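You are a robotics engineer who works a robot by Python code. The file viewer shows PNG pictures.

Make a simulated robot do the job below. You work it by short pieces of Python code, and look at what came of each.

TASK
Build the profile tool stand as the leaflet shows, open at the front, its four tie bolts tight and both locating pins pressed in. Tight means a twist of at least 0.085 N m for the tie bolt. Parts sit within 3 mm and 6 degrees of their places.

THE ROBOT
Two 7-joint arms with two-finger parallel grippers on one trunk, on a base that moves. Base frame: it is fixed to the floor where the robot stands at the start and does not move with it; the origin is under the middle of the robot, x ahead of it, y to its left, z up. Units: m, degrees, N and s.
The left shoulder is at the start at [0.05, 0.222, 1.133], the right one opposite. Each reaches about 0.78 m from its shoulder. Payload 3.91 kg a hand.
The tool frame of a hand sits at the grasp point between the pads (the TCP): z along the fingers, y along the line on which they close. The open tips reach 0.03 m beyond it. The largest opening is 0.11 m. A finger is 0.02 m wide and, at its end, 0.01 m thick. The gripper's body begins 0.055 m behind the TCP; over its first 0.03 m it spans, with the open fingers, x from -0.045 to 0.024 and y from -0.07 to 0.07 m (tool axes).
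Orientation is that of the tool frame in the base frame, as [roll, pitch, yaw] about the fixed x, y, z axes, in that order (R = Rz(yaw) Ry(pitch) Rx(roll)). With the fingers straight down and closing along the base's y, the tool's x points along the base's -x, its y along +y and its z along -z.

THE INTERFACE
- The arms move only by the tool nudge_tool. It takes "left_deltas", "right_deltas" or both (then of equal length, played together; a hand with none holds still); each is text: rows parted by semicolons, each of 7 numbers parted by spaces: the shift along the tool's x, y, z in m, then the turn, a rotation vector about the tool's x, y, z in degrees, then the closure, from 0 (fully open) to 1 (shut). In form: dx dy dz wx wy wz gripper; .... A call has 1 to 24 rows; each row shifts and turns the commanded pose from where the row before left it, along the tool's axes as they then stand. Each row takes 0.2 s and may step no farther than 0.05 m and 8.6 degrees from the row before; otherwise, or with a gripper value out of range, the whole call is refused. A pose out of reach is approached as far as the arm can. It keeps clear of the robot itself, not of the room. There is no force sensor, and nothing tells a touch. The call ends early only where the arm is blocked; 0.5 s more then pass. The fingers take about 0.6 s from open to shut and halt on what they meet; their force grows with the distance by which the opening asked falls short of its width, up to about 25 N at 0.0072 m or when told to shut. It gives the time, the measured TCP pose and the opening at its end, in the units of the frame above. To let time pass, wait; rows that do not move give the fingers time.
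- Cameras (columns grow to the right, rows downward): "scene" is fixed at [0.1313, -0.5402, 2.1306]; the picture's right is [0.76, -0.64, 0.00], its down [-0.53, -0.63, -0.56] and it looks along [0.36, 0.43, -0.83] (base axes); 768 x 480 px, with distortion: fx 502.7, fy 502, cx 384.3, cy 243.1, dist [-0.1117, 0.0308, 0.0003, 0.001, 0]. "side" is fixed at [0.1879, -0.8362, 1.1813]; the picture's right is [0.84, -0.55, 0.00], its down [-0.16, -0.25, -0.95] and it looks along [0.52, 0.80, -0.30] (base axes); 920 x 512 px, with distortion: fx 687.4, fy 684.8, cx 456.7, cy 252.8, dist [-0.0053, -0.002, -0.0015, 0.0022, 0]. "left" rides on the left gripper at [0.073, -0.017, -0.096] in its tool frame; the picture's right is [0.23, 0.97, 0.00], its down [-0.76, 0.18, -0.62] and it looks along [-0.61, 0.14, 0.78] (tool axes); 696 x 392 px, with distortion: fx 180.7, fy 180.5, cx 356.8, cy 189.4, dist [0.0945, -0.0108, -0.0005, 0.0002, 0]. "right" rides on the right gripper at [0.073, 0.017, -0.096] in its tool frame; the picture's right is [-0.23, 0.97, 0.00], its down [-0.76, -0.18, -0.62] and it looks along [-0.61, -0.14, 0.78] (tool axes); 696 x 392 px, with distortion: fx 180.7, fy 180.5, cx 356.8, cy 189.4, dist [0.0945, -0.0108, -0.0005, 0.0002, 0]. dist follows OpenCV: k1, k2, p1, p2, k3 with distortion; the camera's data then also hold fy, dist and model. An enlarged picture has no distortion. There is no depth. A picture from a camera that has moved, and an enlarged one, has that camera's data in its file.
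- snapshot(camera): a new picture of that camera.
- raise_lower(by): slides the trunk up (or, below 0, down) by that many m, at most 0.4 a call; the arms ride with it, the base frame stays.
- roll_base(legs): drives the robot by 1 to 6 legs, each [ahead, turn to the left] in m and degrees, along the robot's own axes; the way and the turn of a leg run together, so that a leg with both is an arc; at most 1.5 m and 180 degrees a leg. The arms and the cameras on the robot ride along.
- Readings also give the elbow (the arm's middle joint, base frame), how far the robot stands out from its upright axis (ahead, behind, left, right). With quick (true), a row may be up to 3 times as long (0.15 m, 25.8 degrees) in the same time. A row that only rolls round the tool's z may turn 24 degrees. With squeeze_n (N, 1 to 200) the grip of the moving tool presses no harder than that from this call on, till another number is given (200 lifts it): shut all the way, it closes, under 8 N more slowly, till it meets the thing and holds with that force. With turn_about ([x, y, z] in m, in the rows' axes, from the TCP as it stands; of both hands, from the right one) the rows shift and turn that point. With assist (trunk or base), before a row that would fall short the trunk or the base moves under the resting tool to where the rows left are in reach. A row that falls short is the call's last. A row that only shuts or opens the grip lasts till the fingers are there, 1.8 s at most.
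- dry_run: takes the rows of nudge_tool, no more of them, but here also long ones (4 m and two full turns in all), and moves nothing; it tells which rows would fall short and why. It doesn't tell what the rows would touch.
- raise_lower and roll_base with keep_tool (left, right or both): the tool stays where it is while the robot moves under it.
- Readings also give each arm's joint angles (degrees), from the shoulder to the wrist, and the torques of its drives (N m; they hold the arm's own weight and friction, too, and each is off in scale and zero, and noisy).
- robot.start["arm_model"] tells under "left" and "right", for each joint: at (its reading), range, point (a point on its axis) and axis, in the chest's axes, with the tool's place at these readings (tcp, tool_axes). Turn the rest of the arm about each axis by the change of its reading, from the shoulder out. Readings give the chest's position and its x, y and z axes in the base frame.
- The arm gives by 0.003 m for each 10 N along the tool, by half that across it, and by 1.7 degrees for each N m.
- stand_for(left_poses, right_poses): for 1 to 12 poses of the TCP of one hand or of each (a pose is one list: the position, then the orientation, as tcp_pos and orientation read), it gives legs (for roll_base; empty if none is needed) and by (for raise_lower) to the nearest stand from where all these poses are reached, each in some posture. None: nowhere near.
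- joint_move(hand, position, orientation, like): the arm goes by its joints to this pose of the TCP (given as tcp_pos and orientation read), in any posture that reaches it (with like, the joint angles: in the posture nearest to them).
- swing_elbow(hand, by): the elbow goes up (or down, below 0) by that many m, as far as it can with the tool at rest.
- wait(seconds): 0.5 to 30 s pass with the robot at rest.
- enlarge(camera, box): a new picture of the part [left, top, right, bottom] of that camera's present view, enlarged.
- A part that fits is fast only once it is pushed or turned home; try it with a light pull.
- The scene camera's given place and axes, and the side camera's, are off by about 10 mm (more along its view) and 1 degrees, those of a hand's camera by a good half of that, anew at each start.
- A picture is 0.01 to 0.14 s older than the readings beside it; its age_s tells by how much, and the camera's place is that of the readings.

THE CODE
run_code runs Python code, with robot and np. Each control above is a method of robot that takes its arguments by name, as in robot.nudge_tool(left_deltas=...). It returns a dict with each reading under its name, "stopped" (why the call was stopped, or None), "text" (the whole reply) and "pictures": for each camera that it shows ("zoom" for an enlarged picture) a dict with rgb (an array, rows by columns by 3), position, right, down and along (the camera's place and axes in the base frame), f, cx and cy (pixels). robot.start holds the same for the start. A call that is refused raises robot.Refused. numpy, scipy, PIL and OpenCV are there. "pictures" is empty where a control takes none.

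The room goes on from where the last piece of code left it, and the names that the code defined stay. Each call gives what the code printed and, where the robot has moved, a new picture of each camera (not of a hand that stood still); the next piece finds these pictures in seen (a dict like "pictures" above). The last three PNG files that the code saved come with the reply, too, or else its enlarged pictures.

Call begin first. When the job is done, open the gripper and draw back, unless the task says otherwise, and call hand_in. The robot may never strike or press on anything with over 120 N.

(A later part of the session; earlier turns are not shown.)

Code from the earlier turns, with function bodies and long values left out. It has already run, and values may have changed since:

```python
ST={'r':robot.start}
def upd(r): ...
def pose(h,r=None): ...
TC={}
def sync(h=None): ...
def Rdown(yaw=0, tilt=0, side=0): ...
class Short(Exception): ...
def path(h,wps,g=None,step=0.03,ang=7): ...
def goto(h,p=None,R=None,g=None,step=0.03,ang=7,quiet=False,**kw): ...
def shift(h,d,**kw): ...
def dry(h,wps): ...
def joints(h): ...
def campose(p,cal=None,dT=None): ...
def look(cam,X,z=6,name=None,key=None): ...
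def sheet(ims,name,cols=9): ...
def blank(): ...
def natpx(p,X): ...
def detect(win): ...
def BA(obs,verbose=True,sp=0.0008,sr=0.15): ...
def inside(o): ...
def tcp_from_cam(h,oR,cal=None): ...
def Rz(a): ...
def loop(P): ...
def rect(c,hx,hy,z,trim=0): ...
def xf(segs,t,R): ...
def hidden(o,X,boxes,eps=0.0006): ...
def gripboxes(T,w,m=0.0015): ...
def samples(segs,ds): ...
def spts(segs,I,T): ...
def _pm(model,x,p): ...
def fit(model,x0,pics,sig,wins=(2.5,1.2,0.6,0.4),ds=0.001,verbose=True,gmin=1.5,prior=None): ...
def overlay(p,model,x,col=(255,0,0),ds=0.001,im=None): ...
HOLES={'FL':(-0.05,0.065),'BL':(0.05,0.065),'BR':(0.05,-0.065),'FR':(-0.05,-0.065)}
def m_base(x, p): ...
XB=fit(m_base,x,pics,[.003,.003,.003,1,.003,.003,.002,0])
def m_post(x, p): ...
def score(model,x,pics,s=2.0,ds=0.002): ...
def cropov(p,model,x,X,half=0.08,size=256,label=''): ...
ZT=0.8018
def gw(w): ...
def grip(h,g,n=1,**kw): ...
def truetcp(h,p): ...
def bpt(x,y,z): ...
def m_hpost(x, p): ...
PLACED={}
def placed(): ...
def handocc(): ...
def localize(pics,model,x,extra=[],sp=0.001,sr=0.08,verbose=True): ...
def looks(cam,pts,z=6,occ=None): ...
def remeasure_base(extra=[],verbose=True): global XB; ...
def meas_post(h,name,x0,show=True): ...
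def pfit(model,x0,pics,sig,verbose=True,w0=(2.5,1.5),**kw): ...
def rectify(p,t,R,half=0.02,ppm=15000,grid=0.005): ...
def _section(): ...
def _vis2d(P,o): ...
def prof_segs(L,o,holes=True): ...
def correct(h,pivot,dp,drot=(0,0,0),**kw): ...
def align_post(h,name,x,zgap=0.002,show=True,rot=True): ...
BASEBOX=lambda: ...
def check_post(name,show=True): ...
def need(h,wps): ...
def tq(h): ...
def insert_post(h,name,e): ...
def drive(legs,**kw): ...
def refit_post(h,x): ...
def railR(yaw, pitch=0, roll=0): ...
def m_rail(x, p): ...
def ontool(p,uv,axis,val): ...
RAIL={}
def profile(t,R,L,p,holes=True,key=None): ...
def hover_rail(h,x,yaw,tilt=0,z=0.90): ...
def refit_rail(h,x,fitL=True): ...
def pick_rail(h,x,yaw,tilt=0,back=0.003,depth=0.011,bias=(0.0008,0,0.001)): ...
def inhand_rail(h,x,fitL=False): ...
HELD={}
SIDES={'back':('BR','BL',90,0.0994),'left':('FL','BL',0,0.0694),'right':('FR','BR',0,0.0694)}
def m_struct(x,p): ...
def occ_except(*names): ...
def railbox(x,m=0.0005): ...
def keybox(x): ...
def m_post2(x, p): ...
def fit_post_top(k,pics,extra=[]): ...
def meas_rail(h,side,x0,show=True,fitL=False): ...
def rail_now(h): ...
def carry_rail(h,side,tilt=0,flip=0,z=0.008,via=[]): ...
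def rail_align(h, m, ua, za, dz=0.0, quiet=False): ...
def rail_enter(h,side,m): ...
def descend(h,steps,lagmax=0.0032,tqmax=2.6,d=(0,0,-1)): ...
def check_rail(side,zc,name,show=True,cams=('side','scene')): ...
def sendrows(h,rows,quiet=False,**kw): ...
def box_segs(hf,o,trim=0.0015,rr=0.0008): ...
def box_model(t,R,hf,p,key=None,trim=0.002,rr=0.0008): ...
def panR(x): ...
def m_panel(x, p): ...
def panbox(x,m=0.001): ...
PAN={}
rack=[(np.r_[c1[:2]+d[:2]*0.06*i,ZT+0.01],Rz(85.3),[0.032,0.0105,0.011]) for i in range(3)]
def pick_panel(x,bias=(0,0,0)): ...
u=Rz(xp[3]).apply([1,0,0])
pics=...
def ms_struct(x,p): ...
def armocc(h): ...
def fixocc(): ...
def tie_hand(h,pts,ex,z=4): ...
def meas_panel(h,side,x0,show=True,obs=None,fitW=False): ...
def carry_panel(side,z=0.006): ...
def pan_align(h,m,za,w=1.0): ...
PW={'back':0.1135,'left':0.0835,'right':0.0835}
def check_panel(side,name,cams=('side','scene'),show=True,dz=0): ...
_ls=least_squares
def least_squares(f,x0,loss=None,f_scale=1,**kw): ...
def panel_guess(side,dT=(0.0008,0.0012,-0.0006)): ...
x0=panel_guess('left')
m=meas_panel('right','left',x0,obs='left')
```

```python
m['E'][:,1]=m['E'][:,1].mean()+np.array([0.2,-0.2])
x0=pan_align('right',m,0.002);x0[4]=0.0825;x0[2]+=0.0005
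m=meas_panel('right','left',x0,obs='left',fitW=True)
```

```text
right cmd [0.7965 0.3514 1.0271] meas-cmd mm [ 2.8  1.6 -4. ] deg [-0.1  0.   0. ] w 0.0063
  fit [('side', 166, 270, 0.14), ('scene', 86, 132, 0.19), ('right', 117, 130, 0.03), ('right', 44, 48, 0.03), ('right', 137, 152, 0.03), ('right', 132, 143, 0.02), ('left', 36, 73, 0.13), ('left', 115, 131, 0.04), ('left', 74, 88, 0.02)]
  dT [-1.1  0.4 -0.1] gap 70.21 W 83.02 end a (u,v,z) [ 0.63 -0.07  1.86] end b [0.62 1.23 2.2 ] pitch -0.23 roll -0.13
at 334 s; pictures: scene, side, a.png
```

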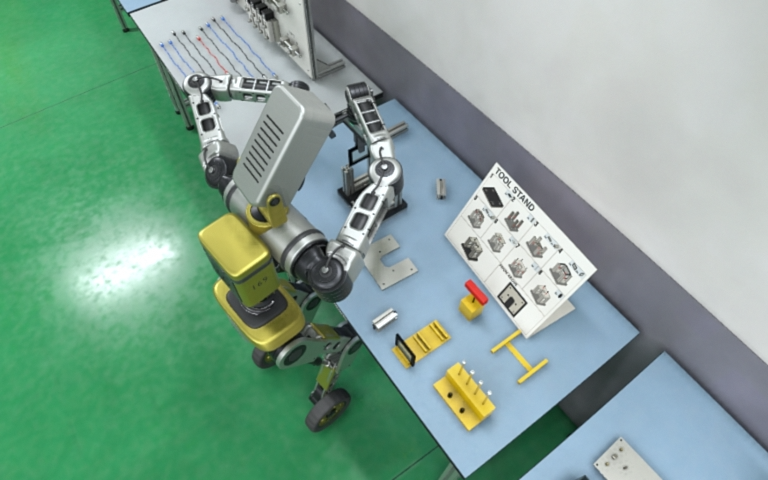

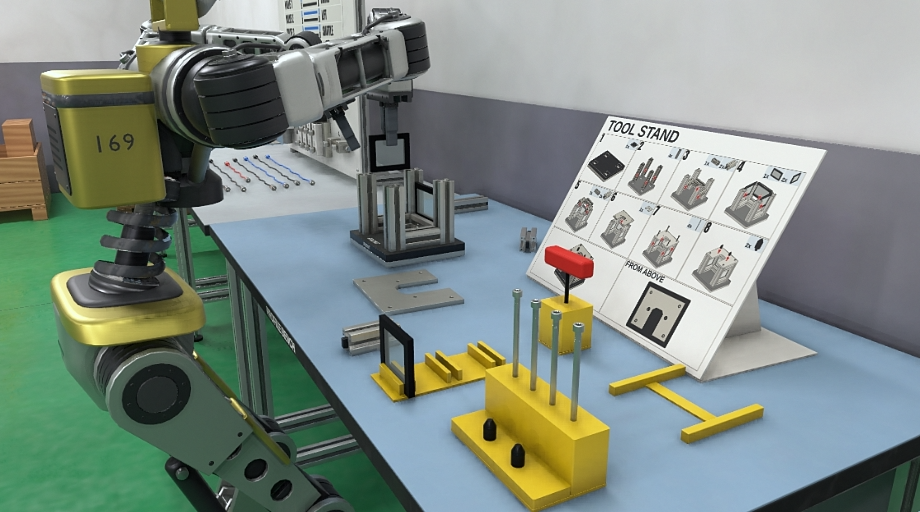

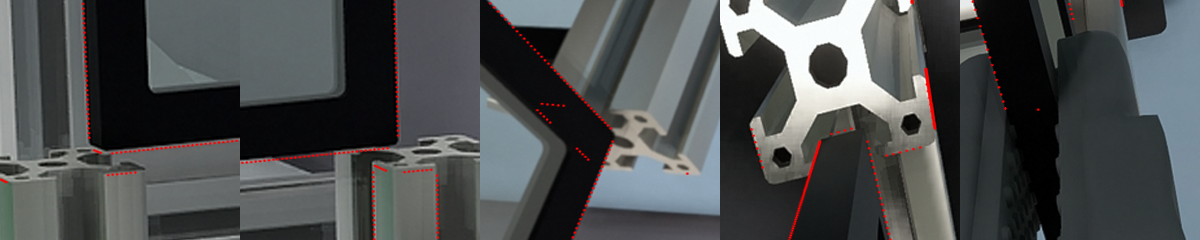

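```python
print({k:np.round((v[:2]-bpt(*HOLES[k],0)[:2])*1000,2) for k,v in m['P'].items()},m['x'][3]-XB[3])
m['E'][:,1]=[-0.07,0.6]
x0=pan_align('right',m,0.0015)
ok=descend('right',[0.002,0.002,0.002]);x0[2]-=0.006
m=meas_panel('right','left',x0,obs='left')
```

```text
{'FL': array([-0.05,  0.07]), 'BL': array([ 0.08, -0.92])} 0.33841820302992076
right cmd [0.7959 0.3512 1.0266] meas-cmd mm [ 2.3  0.1 -1.7] deg [-0.  -0.2 -0.1] w 0.0063
 down 2:-1.5/0.6 4:-1.1/0.4 6:0.7/0.1
  fit [('side', 225, 250, 0.13), ('scene', 106, 122, 0.14), ('right', 109, 122, 0.03), ('right', 46, 56, 0.04), ('right', 127, 141, 0.03), ('right', 134, 154, 0.02), ('left', 72, 76, 0.11), ('left', 108, 112, 0.02), ('left', 91, 92, 0.03)]
  dT [-0.4 -0.2 -0.4] gap 70.19 W 83.02 end a (u,v,z) [-0.29 -0.25 -4.27] end b [-0.29 -0.23 -3.87] pitch -0.27 roll -0.19
at 337 s; pictures: scene, right, side, a.png
```

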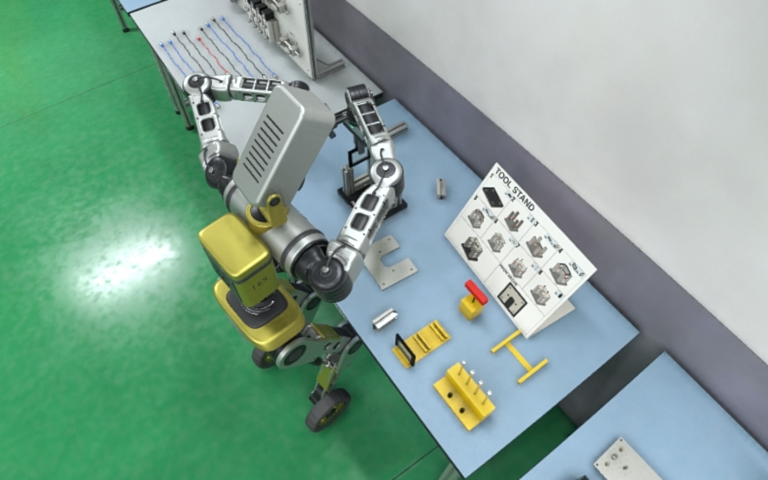

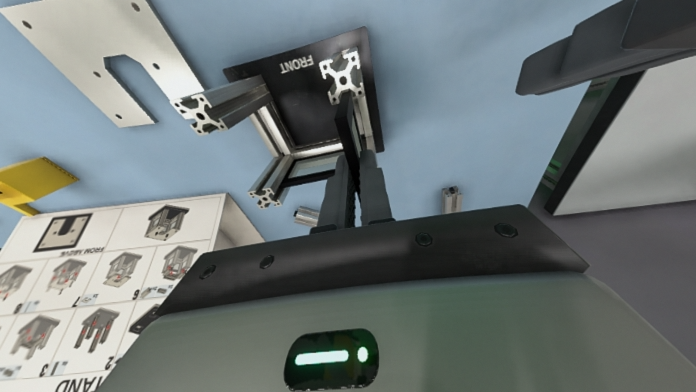

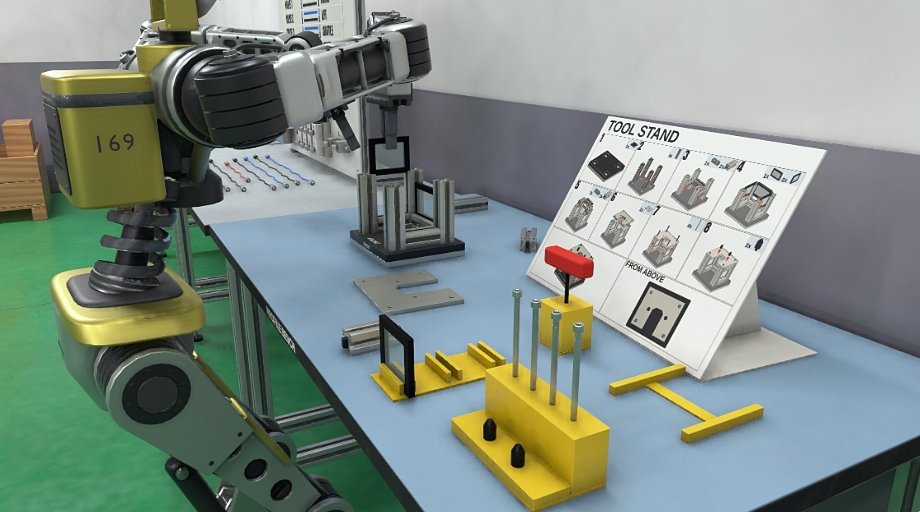

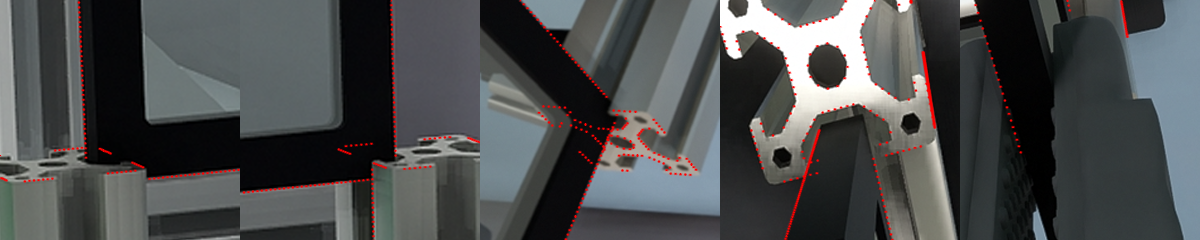

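```python
shift('left',[0,0.04,0.0])
def seat_panel(side,name,m):
    d0=-m['E'][:,2].mean()/1000;z0=TC['right'][0][2]
    ok=descend('right',[0.006]*2+[(0.083-d0-0.012)/7]*7+[0.002]*4+[0.0015]*4)
    dep=d0+z0-TC['right'][0][2];print('depth cmd',dep)
    if dep<0.0935: raise Short('not down')
    shift('right',[0,0,0.0015],step=0.001);grip('right',gw(0.028));shift('right',[0,0,0.09],step=0.015)
    return check_panel(side,name,('side','scene'))
seat_panel('left','pl',m)
sendrows('right',path('right',[([0.70,0.0,1.03],Rdown(40)),([0.60,-0.19,0.99],Rdown(85.3))],step=0.025))
PAN['p1'][:4]=[0.5152,-0.1928,0.878,85.2]
print(dry('right',[(np.r_[PAN['p1'][:2],0.99],None),(np.r_[PAN['p1'][:2],0.885],None)]))
print(dry('right',[(np.r_[PAN['p1'][:2],0.93],None),(np.r_[PAN['p1'][:2],0.885],None)]))
```

```text
left cmd [0.77 0.52 1.  ] meas-cmd mm [ 0.1 -0.   1.1] deg [-0.3  0.1  0.2] w 0.0001
 BLOCKED 6:-1.9/0.4 12:0.2/0.6 22:0.6/0.4 31:-0.5/0.2 41:-1.0/0.4 50:-0.4/0.2 60:-0.0/0.5 69:-0.0/0.2 79:-1.5/0.7 81:-0.9/0.5 83:-0.9/0.3 85:-0.5/0.3 87:-0.9/0.5 88:-0.3/0.2 90:1.4/0.5 91:2.8/3.4 [-3.281  -0.2813 -0.7013 -0.0242  0.0132 -0.0357 -0.0361]
depth cmd 0.09550000000000058
right cmd [0.7959 0.3512 0.9307] meas-cmd mm [ 2.4  0.4 -2.2] deg [-0.1  0.  -0.1] w 0.0063
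right width 0.028
right cmd [0.7959 0.3512 1.0207] meas-cmd mm [ 3.3  1.  -2.3] deg [ 0.1 -0.1  0.1] w 0.0280
  fit [('side', 61, 62, 0.01), ('scene', 30, 32, 0.23)]
 panel pl [ 0.   0.  -0.4] -0.01
right cmd [ 0.6  -0.19  0.99] meas-cmd mm [ 2.3  1.1 -4.1] deg [ 0.3 -0.  -0. ] w 0.0280
right hand would fall short: row 1, 2 (row 1: joint 4 at its end (1 is at the shoulder); short by 0.031 m and 0.0 degrees; the last pose is in reach with the trunk moved by 0.1 m; with assist the robot looks for a place from which the rows are in reach)
right hand would fall short: row 1, 2 (row 1: joint 4 at its end (1 is at the shoulder); short by 0.051 m and 0.0 degrees; the last pose is in reach with the trunk moved by 0.1 m; with assist the robot looks for a place from which the rows are in reach)
at 359 s; pictures: scene, right, left, side, b.png
```

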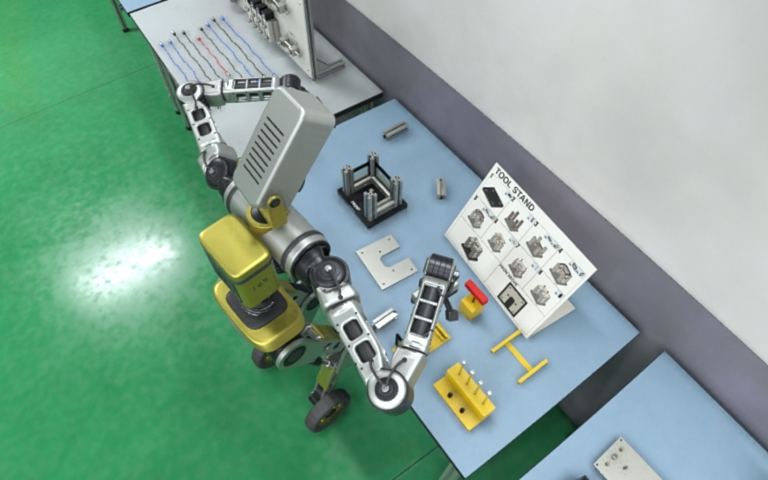

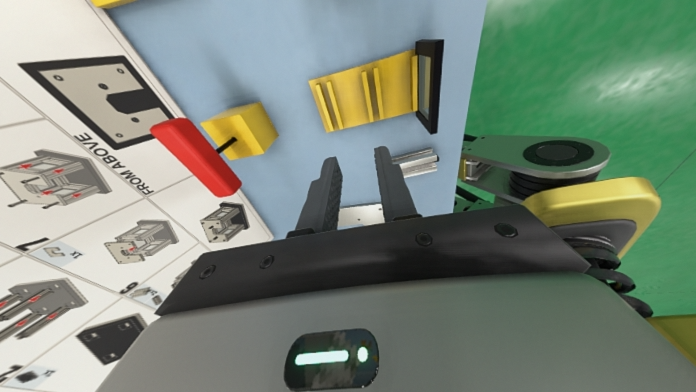

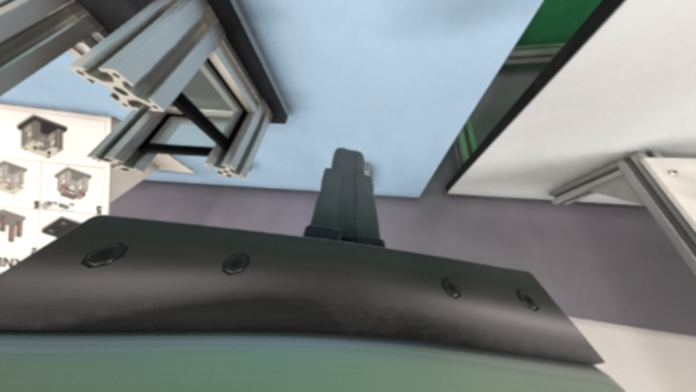

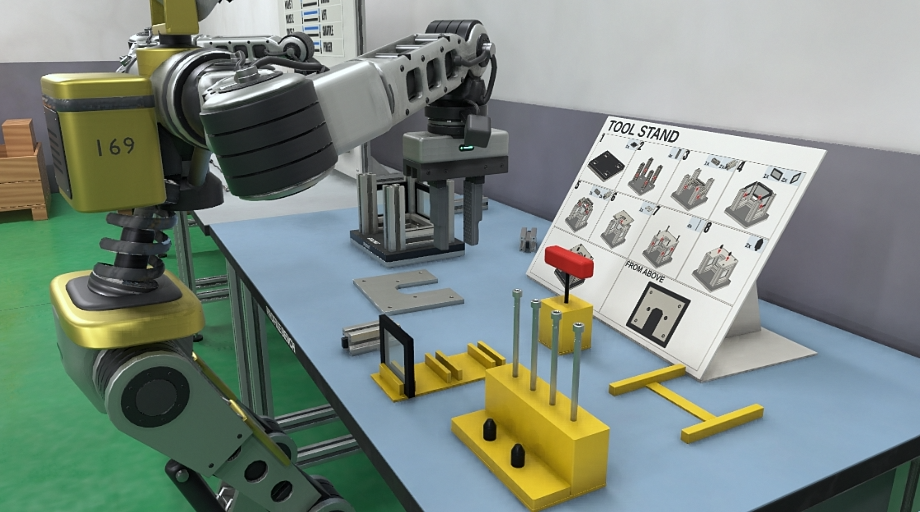

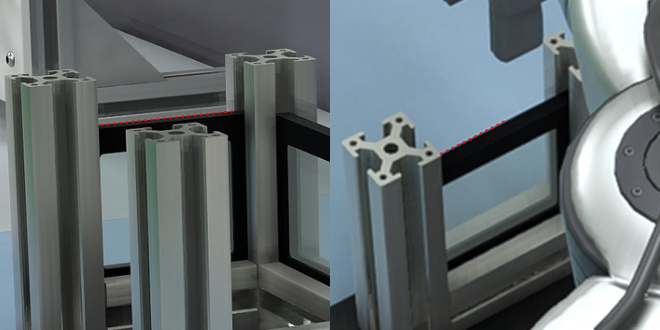

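```python
goto('left',[0.74,0.55,1.06])
print(ST['r']['chest position'])
drive([[0,-11.5]])
if ST['r']['chest position'][2]<1.125: r=upd(robot.raise_lower(by=round(1.135-ST['r']['chest position'][2],3)));sync();print(r['stopped'],r['chest position'])
x=PAN['p1'];need('right',[(np.r_[x[:2],0.99],Rdown(85.2)),(np.r_[x[:2],0.885],None)])
goto('right',np.r_[x[:2],0.96],Rdown(85.2));print(joints('right'),ST['r']['right_elbow'])
x=np.r_[x[:4],0.083,0.072,0.0076,0,0];u=Rz(85.3).apply([1,0,0]);pics=looks('right',[x[:3]-[0,0,0.02]-u*0.03,x[:3]+u*0.03],4)
for p in pics: p['occ']=handocc()+rack
x1=pfit(m_panel,x,pics,[.002,.002,.0005,1,0,0,0,0,0],w0=(3,2));print(x1)
sheet([cropov(p,m_panel,x1,x1[:3]-[0,0,0.02],0.06,300) for p in pics],'a.png',2)
```

```text
left cmd [0.74 0.55 1.06] meas-cmd mm [ 0.9 -2.7  0.7] deg [-0.1  0.2  0.1] w 0.0001
[0.3535, 0.1919, 1.1153]
None [0.3553, 0.1951, -8.7] [0.3534, 0.192, 1.1153]
None [0.3525, 0.1916, 1.135]
Traceback (most recent call last):
  File "code73", line 6, in <module>
    x=PAN['p1'];need('right',[(np.r_[x[:2],0.99],Rdown(85.2)),(np.r_[x[:2],0.885],None)])
                ~~~~^^^^^^^^^^^^^^^^^^^^^^^^^^^^^^^^^^^^^^^^^^^^^^^^^^^^^^^^^^^^^^^^^^^^^
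  File "code35", line 4, in need
    if 'every row' not in d: raise Short(d)
                             ^^^^^^^^^^^^^^
Short: right hand would fall short: row 2 (row 2: joint 4 at its end (1 is at the shoulder); short by 0.094 m and 0.0 degrees; another posture of the arm reaches the last pose; with assist the robot looks for a place from which the rows are in reach)
at 362 s; pictures: scene, right, left, side
```

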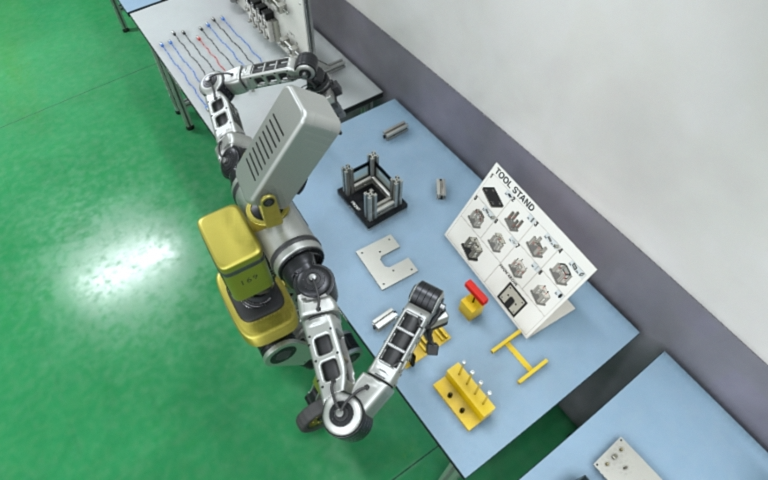

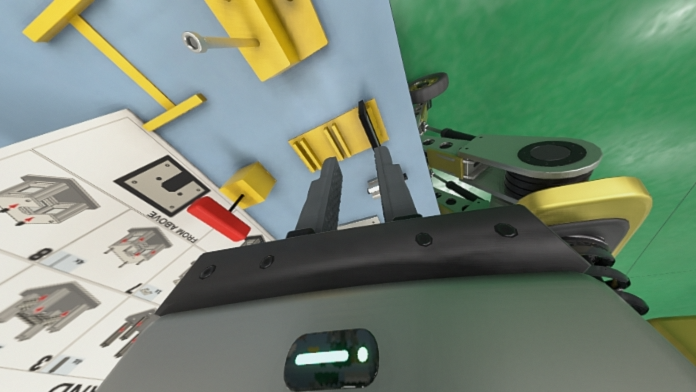

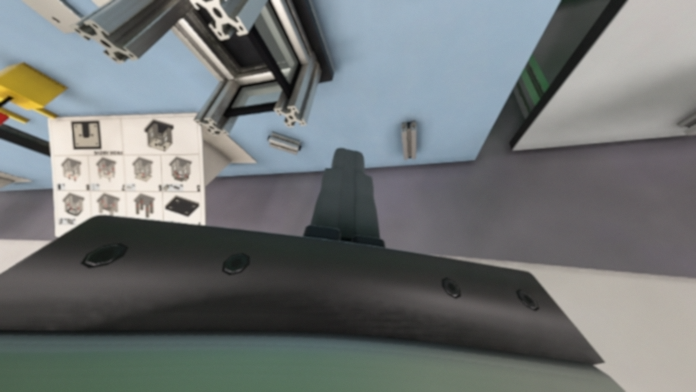

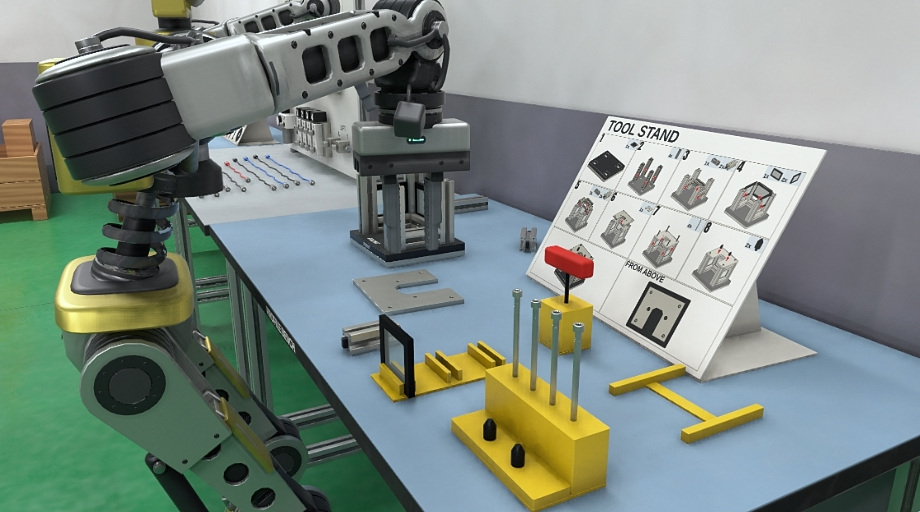

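```python
drive([[-0.04,0]])
x=PAN['p1'];need('right',[(np.r_[x[:2],0.99],Rdown(85.2)),(np.r_[x[:2],0.94],None),(np.r_[x[:2],0.885],None)])
goto('right',np.r_[x[:2],0.96],Rdown(85.2));print(joints('right'),ST['r']['right_elbow'])
x=np.r_[x[:4],0.083,0.072,0.0076,0,0];u=Rz(85.3).apply([1,0,0]);pics=looks('right',[x[:3]-[0,0,0.02]-u*0.03,x[:3]+u*0.03],4)
for p in pics: p['occ']=handocc()+rack
x1=pfit(m_panel,x,pics,[.002,.002,.0005,1,0,0,0,0,0],w0=(3,2));print(x1)
sheet([cropov(p,m_panel,x1,x1[:3]-[0,0,0.02],0.06,300) for p in pics],'a.png',2)
```

```text
None [0.3145, 0.1974, -8.9] [0.315, 0.1961, 1.1367]
right cmd [ 0.5152 -0.1928  0.96  ] meas-cmd mm [0.5 0.2 0.7] deg [0.  0.2 0.1] w 0.0280
[ 86.7  99.2 -83.2 137.9  93.2 -92.2 -55.2] [0.2589, -0.3194, 1.1383]
  fit [('right', 153, 165, 0.04), ('right', 130, 135, 0.05)]
[ 0.515  -0.1934  0.8773 85.0269  0.083   0.072   0.0076  0.      0.    ]
at 364 s; pictures: scene, right, left, side, a.png
```

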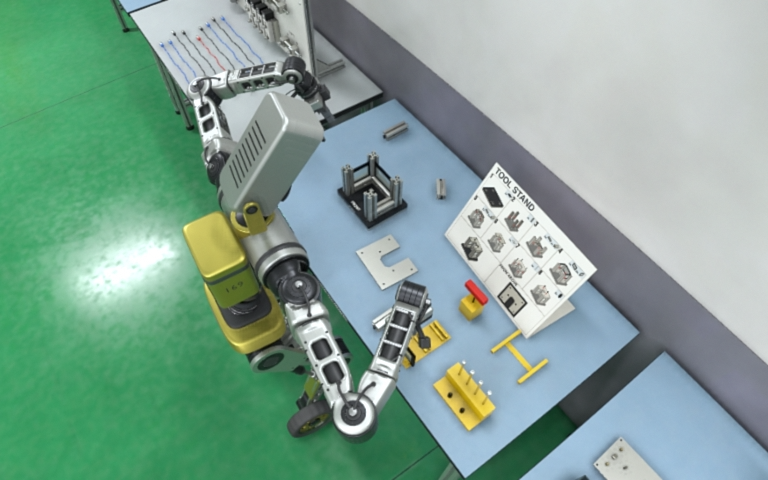

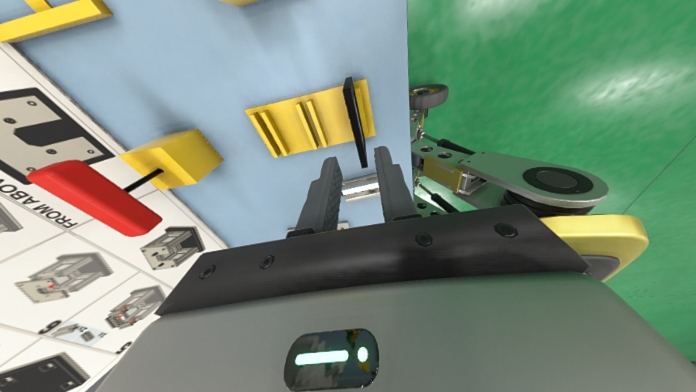

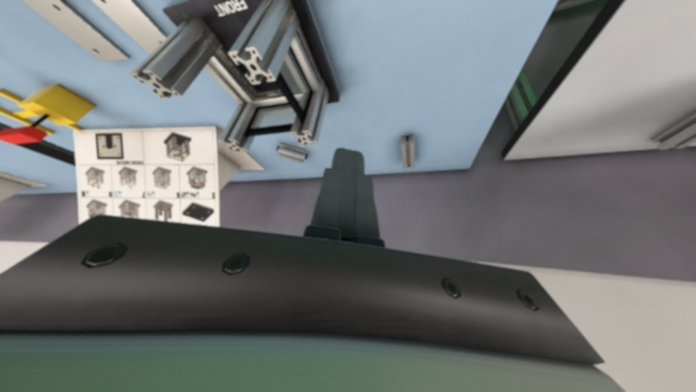

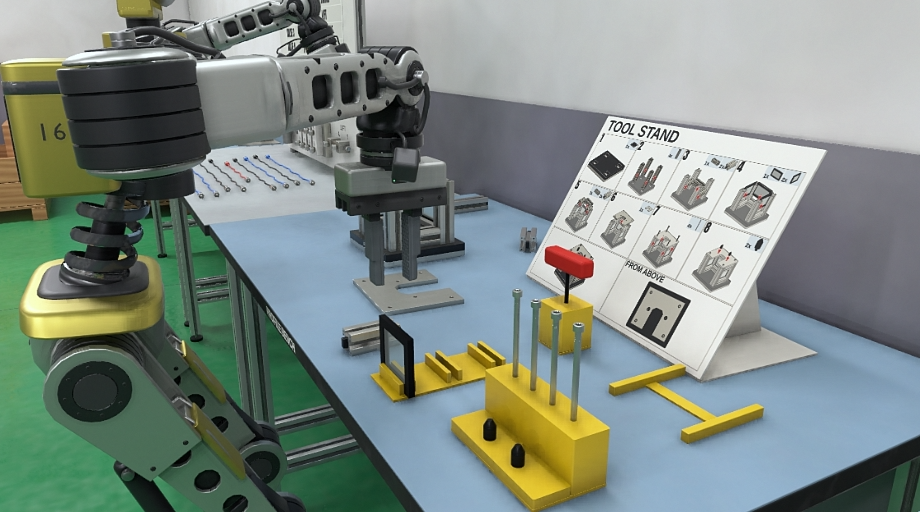

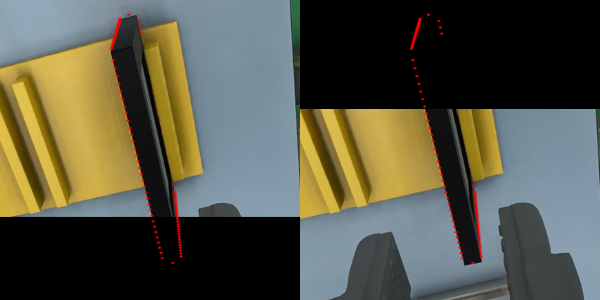

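```python
x1[3]=85.2
xp=pick_panel(x1)
PW['right']=PW['left']=0.083
x0=carry_panel('right')
need('left',[([0.77,0.40,1.02],Rdown(-30,25))]);goto('left',[0.77,0.40,1.02],Rdown(-30,25));print(joints('left'))
x0=panel_guess('right',dT=(-0.001,0,0))
m=meas_panel('right','right',x0,obs='left')
```

```text
right cmd [ 0.515  -0.1934  0.93  ] meas-cmd mm [1.1 0.7 0.6] deg [0.1 0.2 0. ] w 0.0280
right cmd [ 0.515  -0.1934  0.885 ] meas-cmd mm [ 0.7  0.4 -0.7] deg [0.1 0.2 0. ] w 0.0280
right width 0.0122
right width 0.0065
[ 0.47  0.39  0.    0.44  0.08 -0.1  -0.02]
right cmd [ 0.515  -0.1934  0.909 ] meas-cmd mm [0.1 1.6 0.5] deg [0.1 0.1 0. ] w 0.0062
right cmd [ 0.515  -0.1934  0.984 ] meas-cmd mm [1.9 0.8 1.3] deg [0.1 0.2 0. ] w 0.0062
right cmd [0.7871 0.2242 1.029 ] meas-cmd mm [0.2 1.9 1.2] deg [-0.1  0.   0.2] w 0.0062
[ 98.5  -8.5 -85.9  59.   95.7 -96.7  63.6]
left cmd [0.77 0.4  1.02] meas-cmd mm [ 0.6 -0.5  1.8] deg [-0.2  0.  -0.3] w 0.0001
[ 126.3   73.  -119.2  124.2  -90.4   66.9 -150.3]
  fit [('side', 250, 270, 0.1), ('right', 126, 131, 0.03), ('right', 50, 52, 0.04), ('right', 149, 155, 0.04), ('right', 140, 144, 0.04), ('left', 76, 92, 0.13), ('left', 154, 157, 0.04), ('left', 84, 139, 0.1)]
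  dT [-0.6 -0.1 -0.6] gap 69.95 W 83.00 end a (u,v,z) [-1.34  2.3   6.16] end b [-1.34  2.56  6.32] pitch -0.11 roll -0.12
at 380 s; pictures: scene, right, left, side, a.png
```

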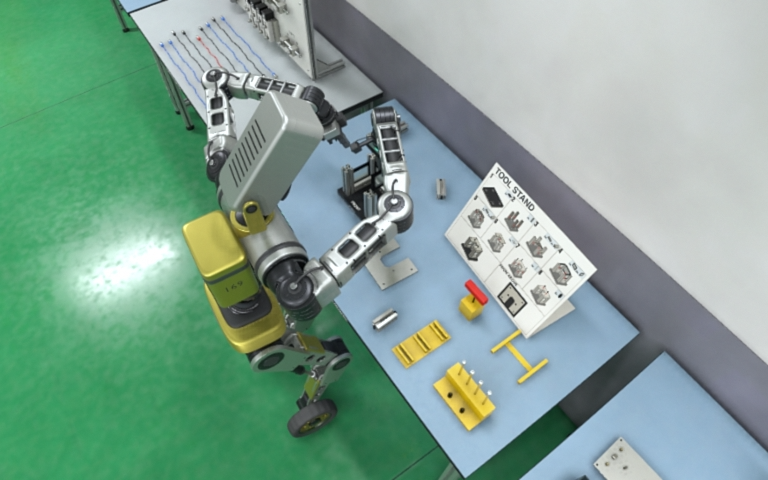

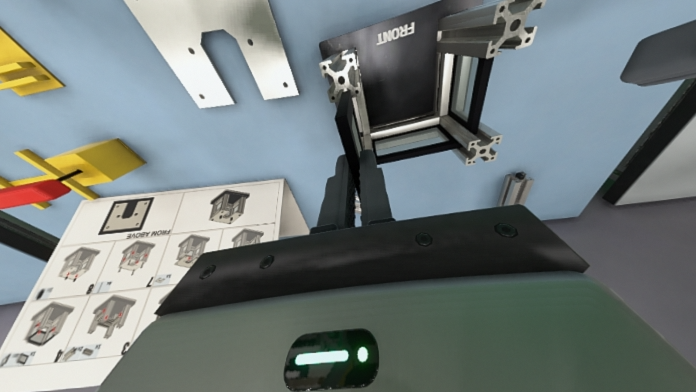

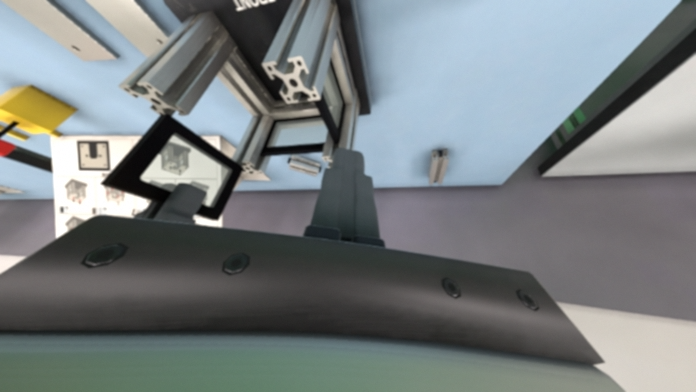

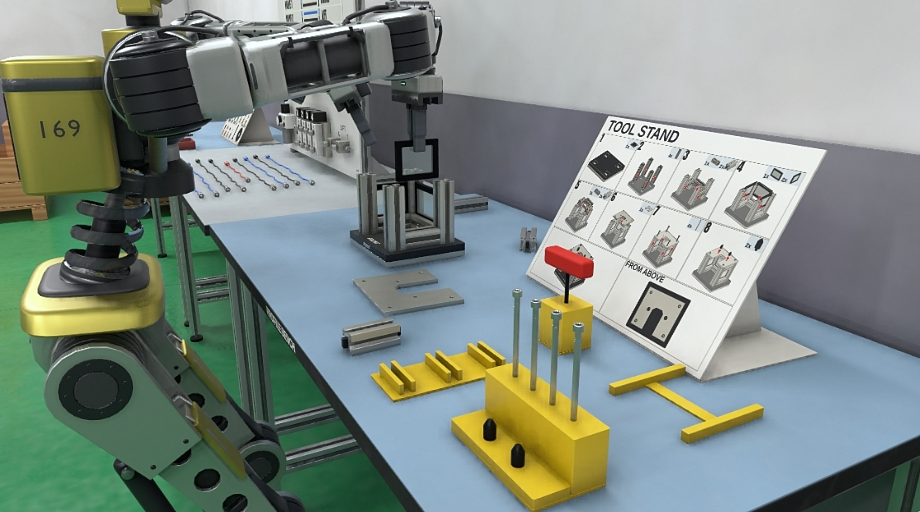

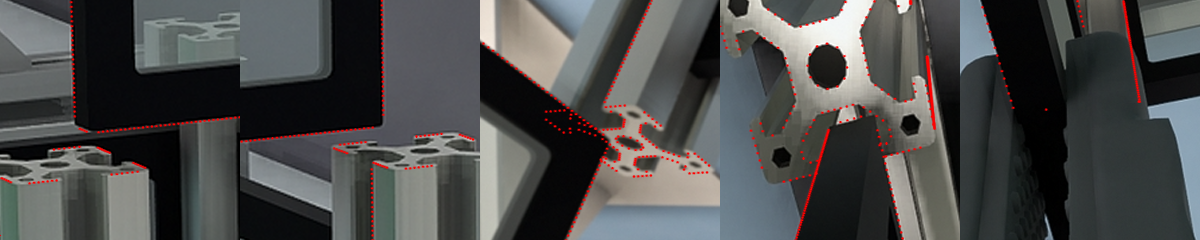

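```python
x0=pan_align('right',m,0.0025);m=meas_panel('right','right',x0,obs='left',show=False)
if abs(m['E'][:,1]).max()<1.2:
    x0=pan_align('right',m,0.0015)
    ok=descend('right',[0.002,0.002,0.002]);x0[2]-=0.006
    m=meas_panel('right','right',x0,obs='left')
    if m['E'][:,2].max()<-3: seat_panel('right','pr',m)
```

```text
right cmd [0.7883 0.2217 1.0253] meas-cmd mm [ 0.4  2.5 -0.3] deg [-0.1  0.   0.2] w 0.0062
  fit [('side', 242, 270, 0.09), ('right', 127, 131, 0.05), ('right', 48, 50, 0.06), ('right', 149, 154, 0.06), ('right', 144, 148, 0.07), ('left', 94, 99, 0.14), ('left', 156, 160, 0.06), ('left', 134, 143, 0.09)]
  dT [-0.9  1.2 -0. ] gap 69.94 W 83.00 end a (u,v,z) [-0.63  0.37  2.79] end b [-0.63  0.57  2.93] pitch -0.10 roll -0.15
right cmd [0.7889 0.2212 1.0239] meas-cmd mm [0.6 1.7 0.2] deg [-0.1  0.   0.2] w 0.0062
 down 2:0.3/0.8 4:0.5/0.4 6:-0.6/0.2
  fit [('side', 204, 246, 0.07), ('right', 116, 119, 0.05), ('right', 43, 45, 0.04), ('right', 138, 141, 0.06), ('right', 139, 142, 0.07), ('left', 58, 101, 0.14), ('left', 140, 168, 0.04), ('left', 116, 158, 0.07)]
  dT [-0.5  1.1 -1.3] gap 70.02 W 83.00 end a (u,v,z) [ 0.49 -0.65 -4.82] end b [ 0.49 -0.22 -4.71] pitch -0.07 roll -0.21
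 BLOCKED 6:0.3/0.4 12:-0.1/0.3 21:0.2/0.2 31:-0.2/0.3 40:0.3/0.7 50:-0.7/0.5 59:0.3/0.2 69:-0.9/0.3 78:-0.5/1.2 80:0.1/0.6 82:-0.2/0.8 84:-1.1/0.3 86:-2.7/0.2 88:-0.7/0.2 89:0.7/1.9 91:2.2/4.6 [-4.454  -0.2143 -1.0242 -0.2137 -0.0373  0.0981 -0.0392]
depth cmd 0.09550000000000036
right cmd [0.7889 0.2212 0.9287] meas-cmd mm [-0.1  1.7  0.2] deg [-0.1 -0.1  0.2] w 0.0062
right width 0.0282
right cmd [0.7889 0.2212 1.0187] meas-cmd mm [-0.7  0.7 -2. ] deg [-0.1  0.   0.2] w 0.0282
  fit [('side', 54, 63, 0.03)]
 panel pr [ 0.    0.   -0.46] -0.05
at 400 s; pictures: scene, right, side, a.png, b.png
```

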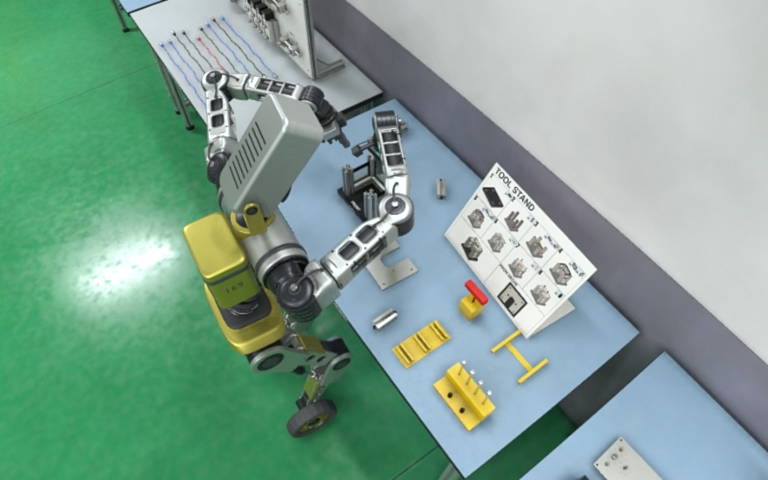

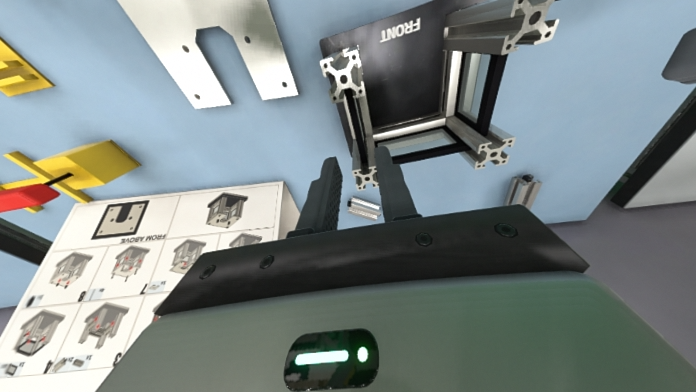

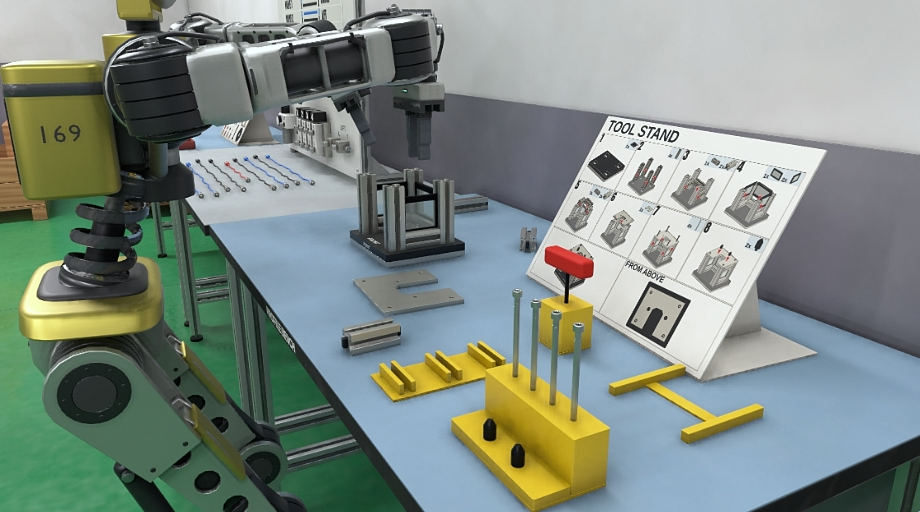

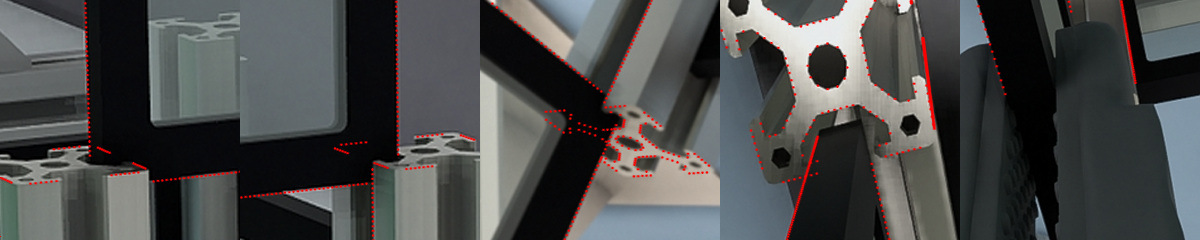

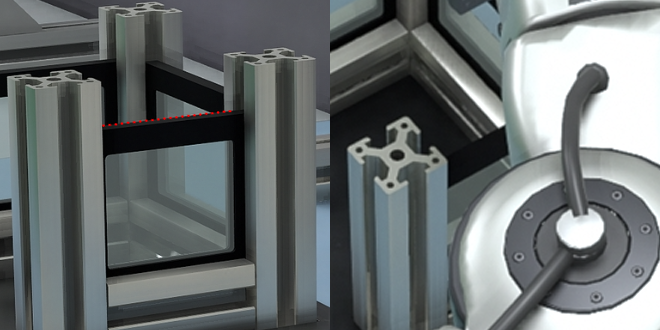

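```python
goto('right',[0.70,0.0,1.07]);goto('right',[0.56,-0.25,1.15],Rdown(0,30))
goto('left',[0.76,0.45,1.07],Rdown(-10,10))
drive([[0.038,0],[0,-4.5]])
x=RAIL['S4'];print('S4',dry('left',[([0.66,0.1,1.03],Rdown(x[3])),(np.r_[x[:2],0.98],None),(np.r_[x[:2],0.85],None)]))
x=RAIL['L1'];print('L1',dry('left',[([0.95,0.48,1.0],Rdown(x[3],25)),(np.r_[x[0]-0.02,x[1],0.90],None),(np.r_[x[0]-0.01,x[1],0.84],None)]))
t=bpt(0.05,0,0.116);print('back',dry('left',[([0.9,0.35,1.05],Rdown(85.6,25)),(t+[0,0,0.05],None),(t+[0,0,0.0],None)]))
blank()
```

```text
right cmd [ 0.7  -0.    1.07] meas-cmd mm [ 1.  -0.2 -2.5] deg [ 0.1 -0.2  0.2] w 0.0282
right cmd [ 0.56 -0.25  1.15] meas-cmd mm [-0.7 -0.7 -1.9] deg [0.2 0.1 0.3] w 0.0282
left cmd [0.76 0.45 1.07] meas-cmd mm [0.4 0.9 0.4] deg [ 0.2 -0.   0. ] w 0.0001
None [0.3508, 0.1914, -13.1] [0.3526, 0.1919, 1.1334]
S4 left hand would fall short: row 5, 6 (row 5: the arm would meet the robot's body; short by 0.048 m and 0.0 degrees; no clear posture reaches the last pose from here; it does with the tool turned by [-15.0, 1.0, 0.0] degrees about the base axes; with assist the robot looks for a place from which the rows are in reach)
L1 every row is in reach
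back every row is in reach
at 407 s; pictures: scene, right, left, side, a.png
```

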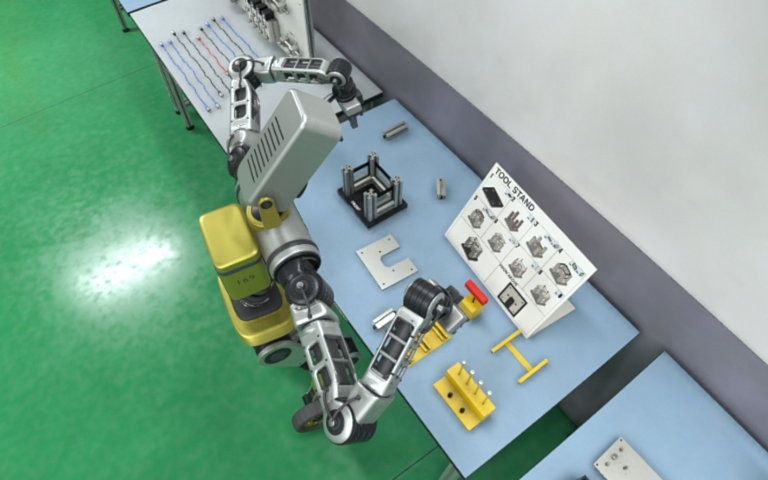

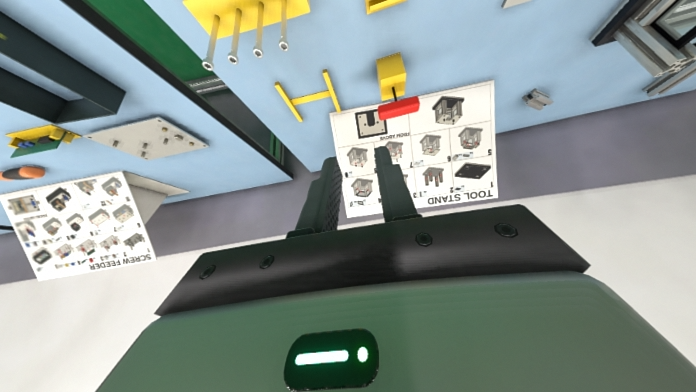

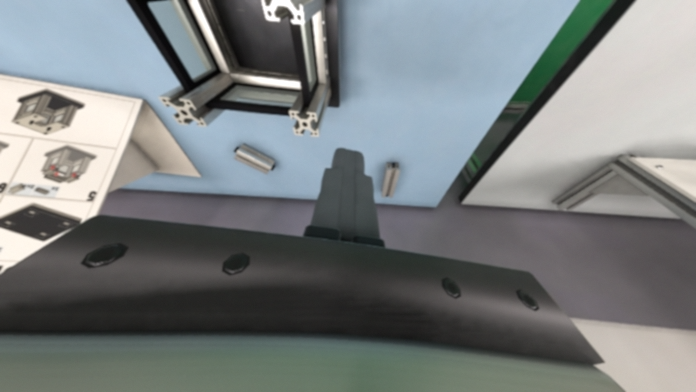

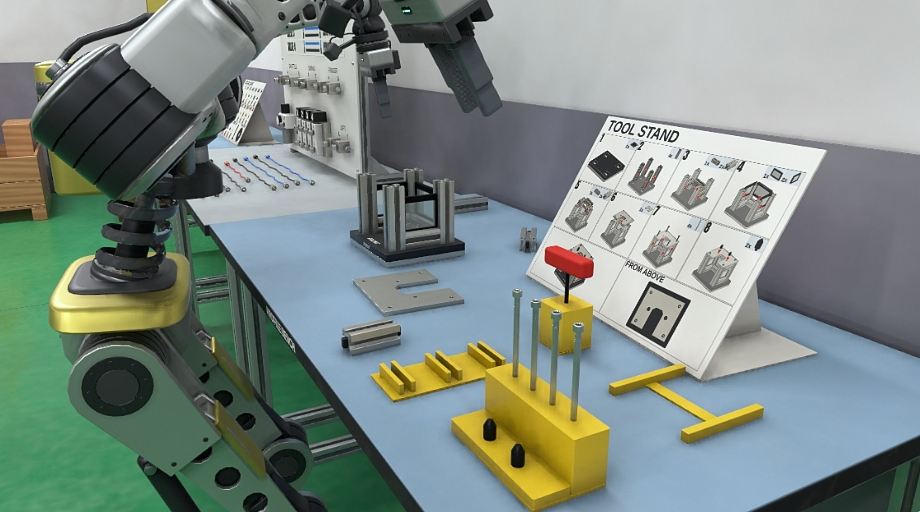

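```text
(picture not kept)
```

```python
def fetch_rail(h,x,tilt,depth=0.019,hoverback=0.025,bias=None):
    yaw=x[3];R=Rdown(yaw,tilt);f=Rz(yaw).apply([1,0,0]);Ph=np.r_[x[:2],0.90]-f*hoverback*(tilt>0)
    wps=[(np.r_[Ph[:2]-f[:2]*0.05*(tilt>0),1.0],R),(Ph,R)];need(h,wps+[(np.r_[x[:2]-f[:2]*0.006,0.84],R)])
    sendrows(h,path(h,wps,g=gw(0.055),step=0.02,ang=6));print(joints(h),ST['r'][h+'_elbow'])
    x=refit_rail(h,x,False)
    p=look(h,x[:3]);b=TC[h][0]-truetcp(h,p)[0];print('  bias',b*1000)
    xh=pick_rail(h,x,x[3],tilt,back=0.0,depth=depth,bias=np.array([b[0],b[1],0.001]))
    t,Rt=TC[h];c=np.r_[x[:2],ZT+0.045]+np.array([b[0],b[1],0.001])
    HELD[h]=(Rt.inv().apply(c-t)+[0,0.001*(h=='left'),0],Rt.inv()*railR(x[3]),x[4]);print('  held',HELD[h][0]*1000)
x=RAIL['L1'].copy();x[4]=0.0993;x[:2]+=[-0.002,-0.002]
fetch_rail('left',x,25)
carry_rail('left','back',tilt=25,via=[([0.95,0.38,1.03],Rdown(45,25))])
m=meas_rail('left','back',rail_now('left'))
```

```text
left cmd [1.0414 0.4867 0.9   ] meas-cmd mm [ 0.1 -1.7  0.6] deg [ 0.1  0.1 -0.5] w 0.0548
[  98.6   51.5 -120.1   62.8  -83.5   48.6 -158. ] [0.6971, 0.5709, 1.1567]
  fit [('left', 357, 366, 0.1), ('left', 368, 393, 0.08)]
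[ 1.0671  0.4864  0.8176 -2.9627  0.0993  0.      0.    ] [ 0.6975  0.9152  0.7621 -0.0924  0.    ] [ 0.106   0.0201  0.1646 35.4033  0.    ]
  bias [ 0.1     2.2949 -0.4908]
left cmd [1.0612 0.489  0.841 ] meas-cmd mm [-0.5 -0.6 -0.4] deg [ 0.1  0.1 -0.4] w 0.0548
left width 0.034
left width 0.0296
left cmd [1.0612 0.489  0.871 ] meas-cmd mm [-0.   1.1  0.4] deg [ 0.1  0.2 -0.4] w 0.0296
  held [ 4.4379  1.     23.5171]
left cmd [0.8425 0.2792 0.9899] meas-cmd mm [-2.7  2.4 -1.4] deg [-0.3 -0.1 -0.2] w 0.0296
[ 117.1   26.2 -121.9   93.9  -76.2   93.5  -23.4]
  fit [('side', 432, 499, 0.09), ('scene', 163, 323, 0.2), ('left', 69, 75, 0.06), ('left', 286, 298, 0.1), ('left', 242, 258, 0.09), ('left', 257, 269, 0.09)]
  dT [ 0.9  3.6 -0.1] gap 101.36 L 99.30 end a (u,v,z) [5.73 1.74 7.37] end b [3.67 1.44 7.21] pitch 0.10 roll -0.54
at 422 s; pictures: scene, left, side, a.png
```

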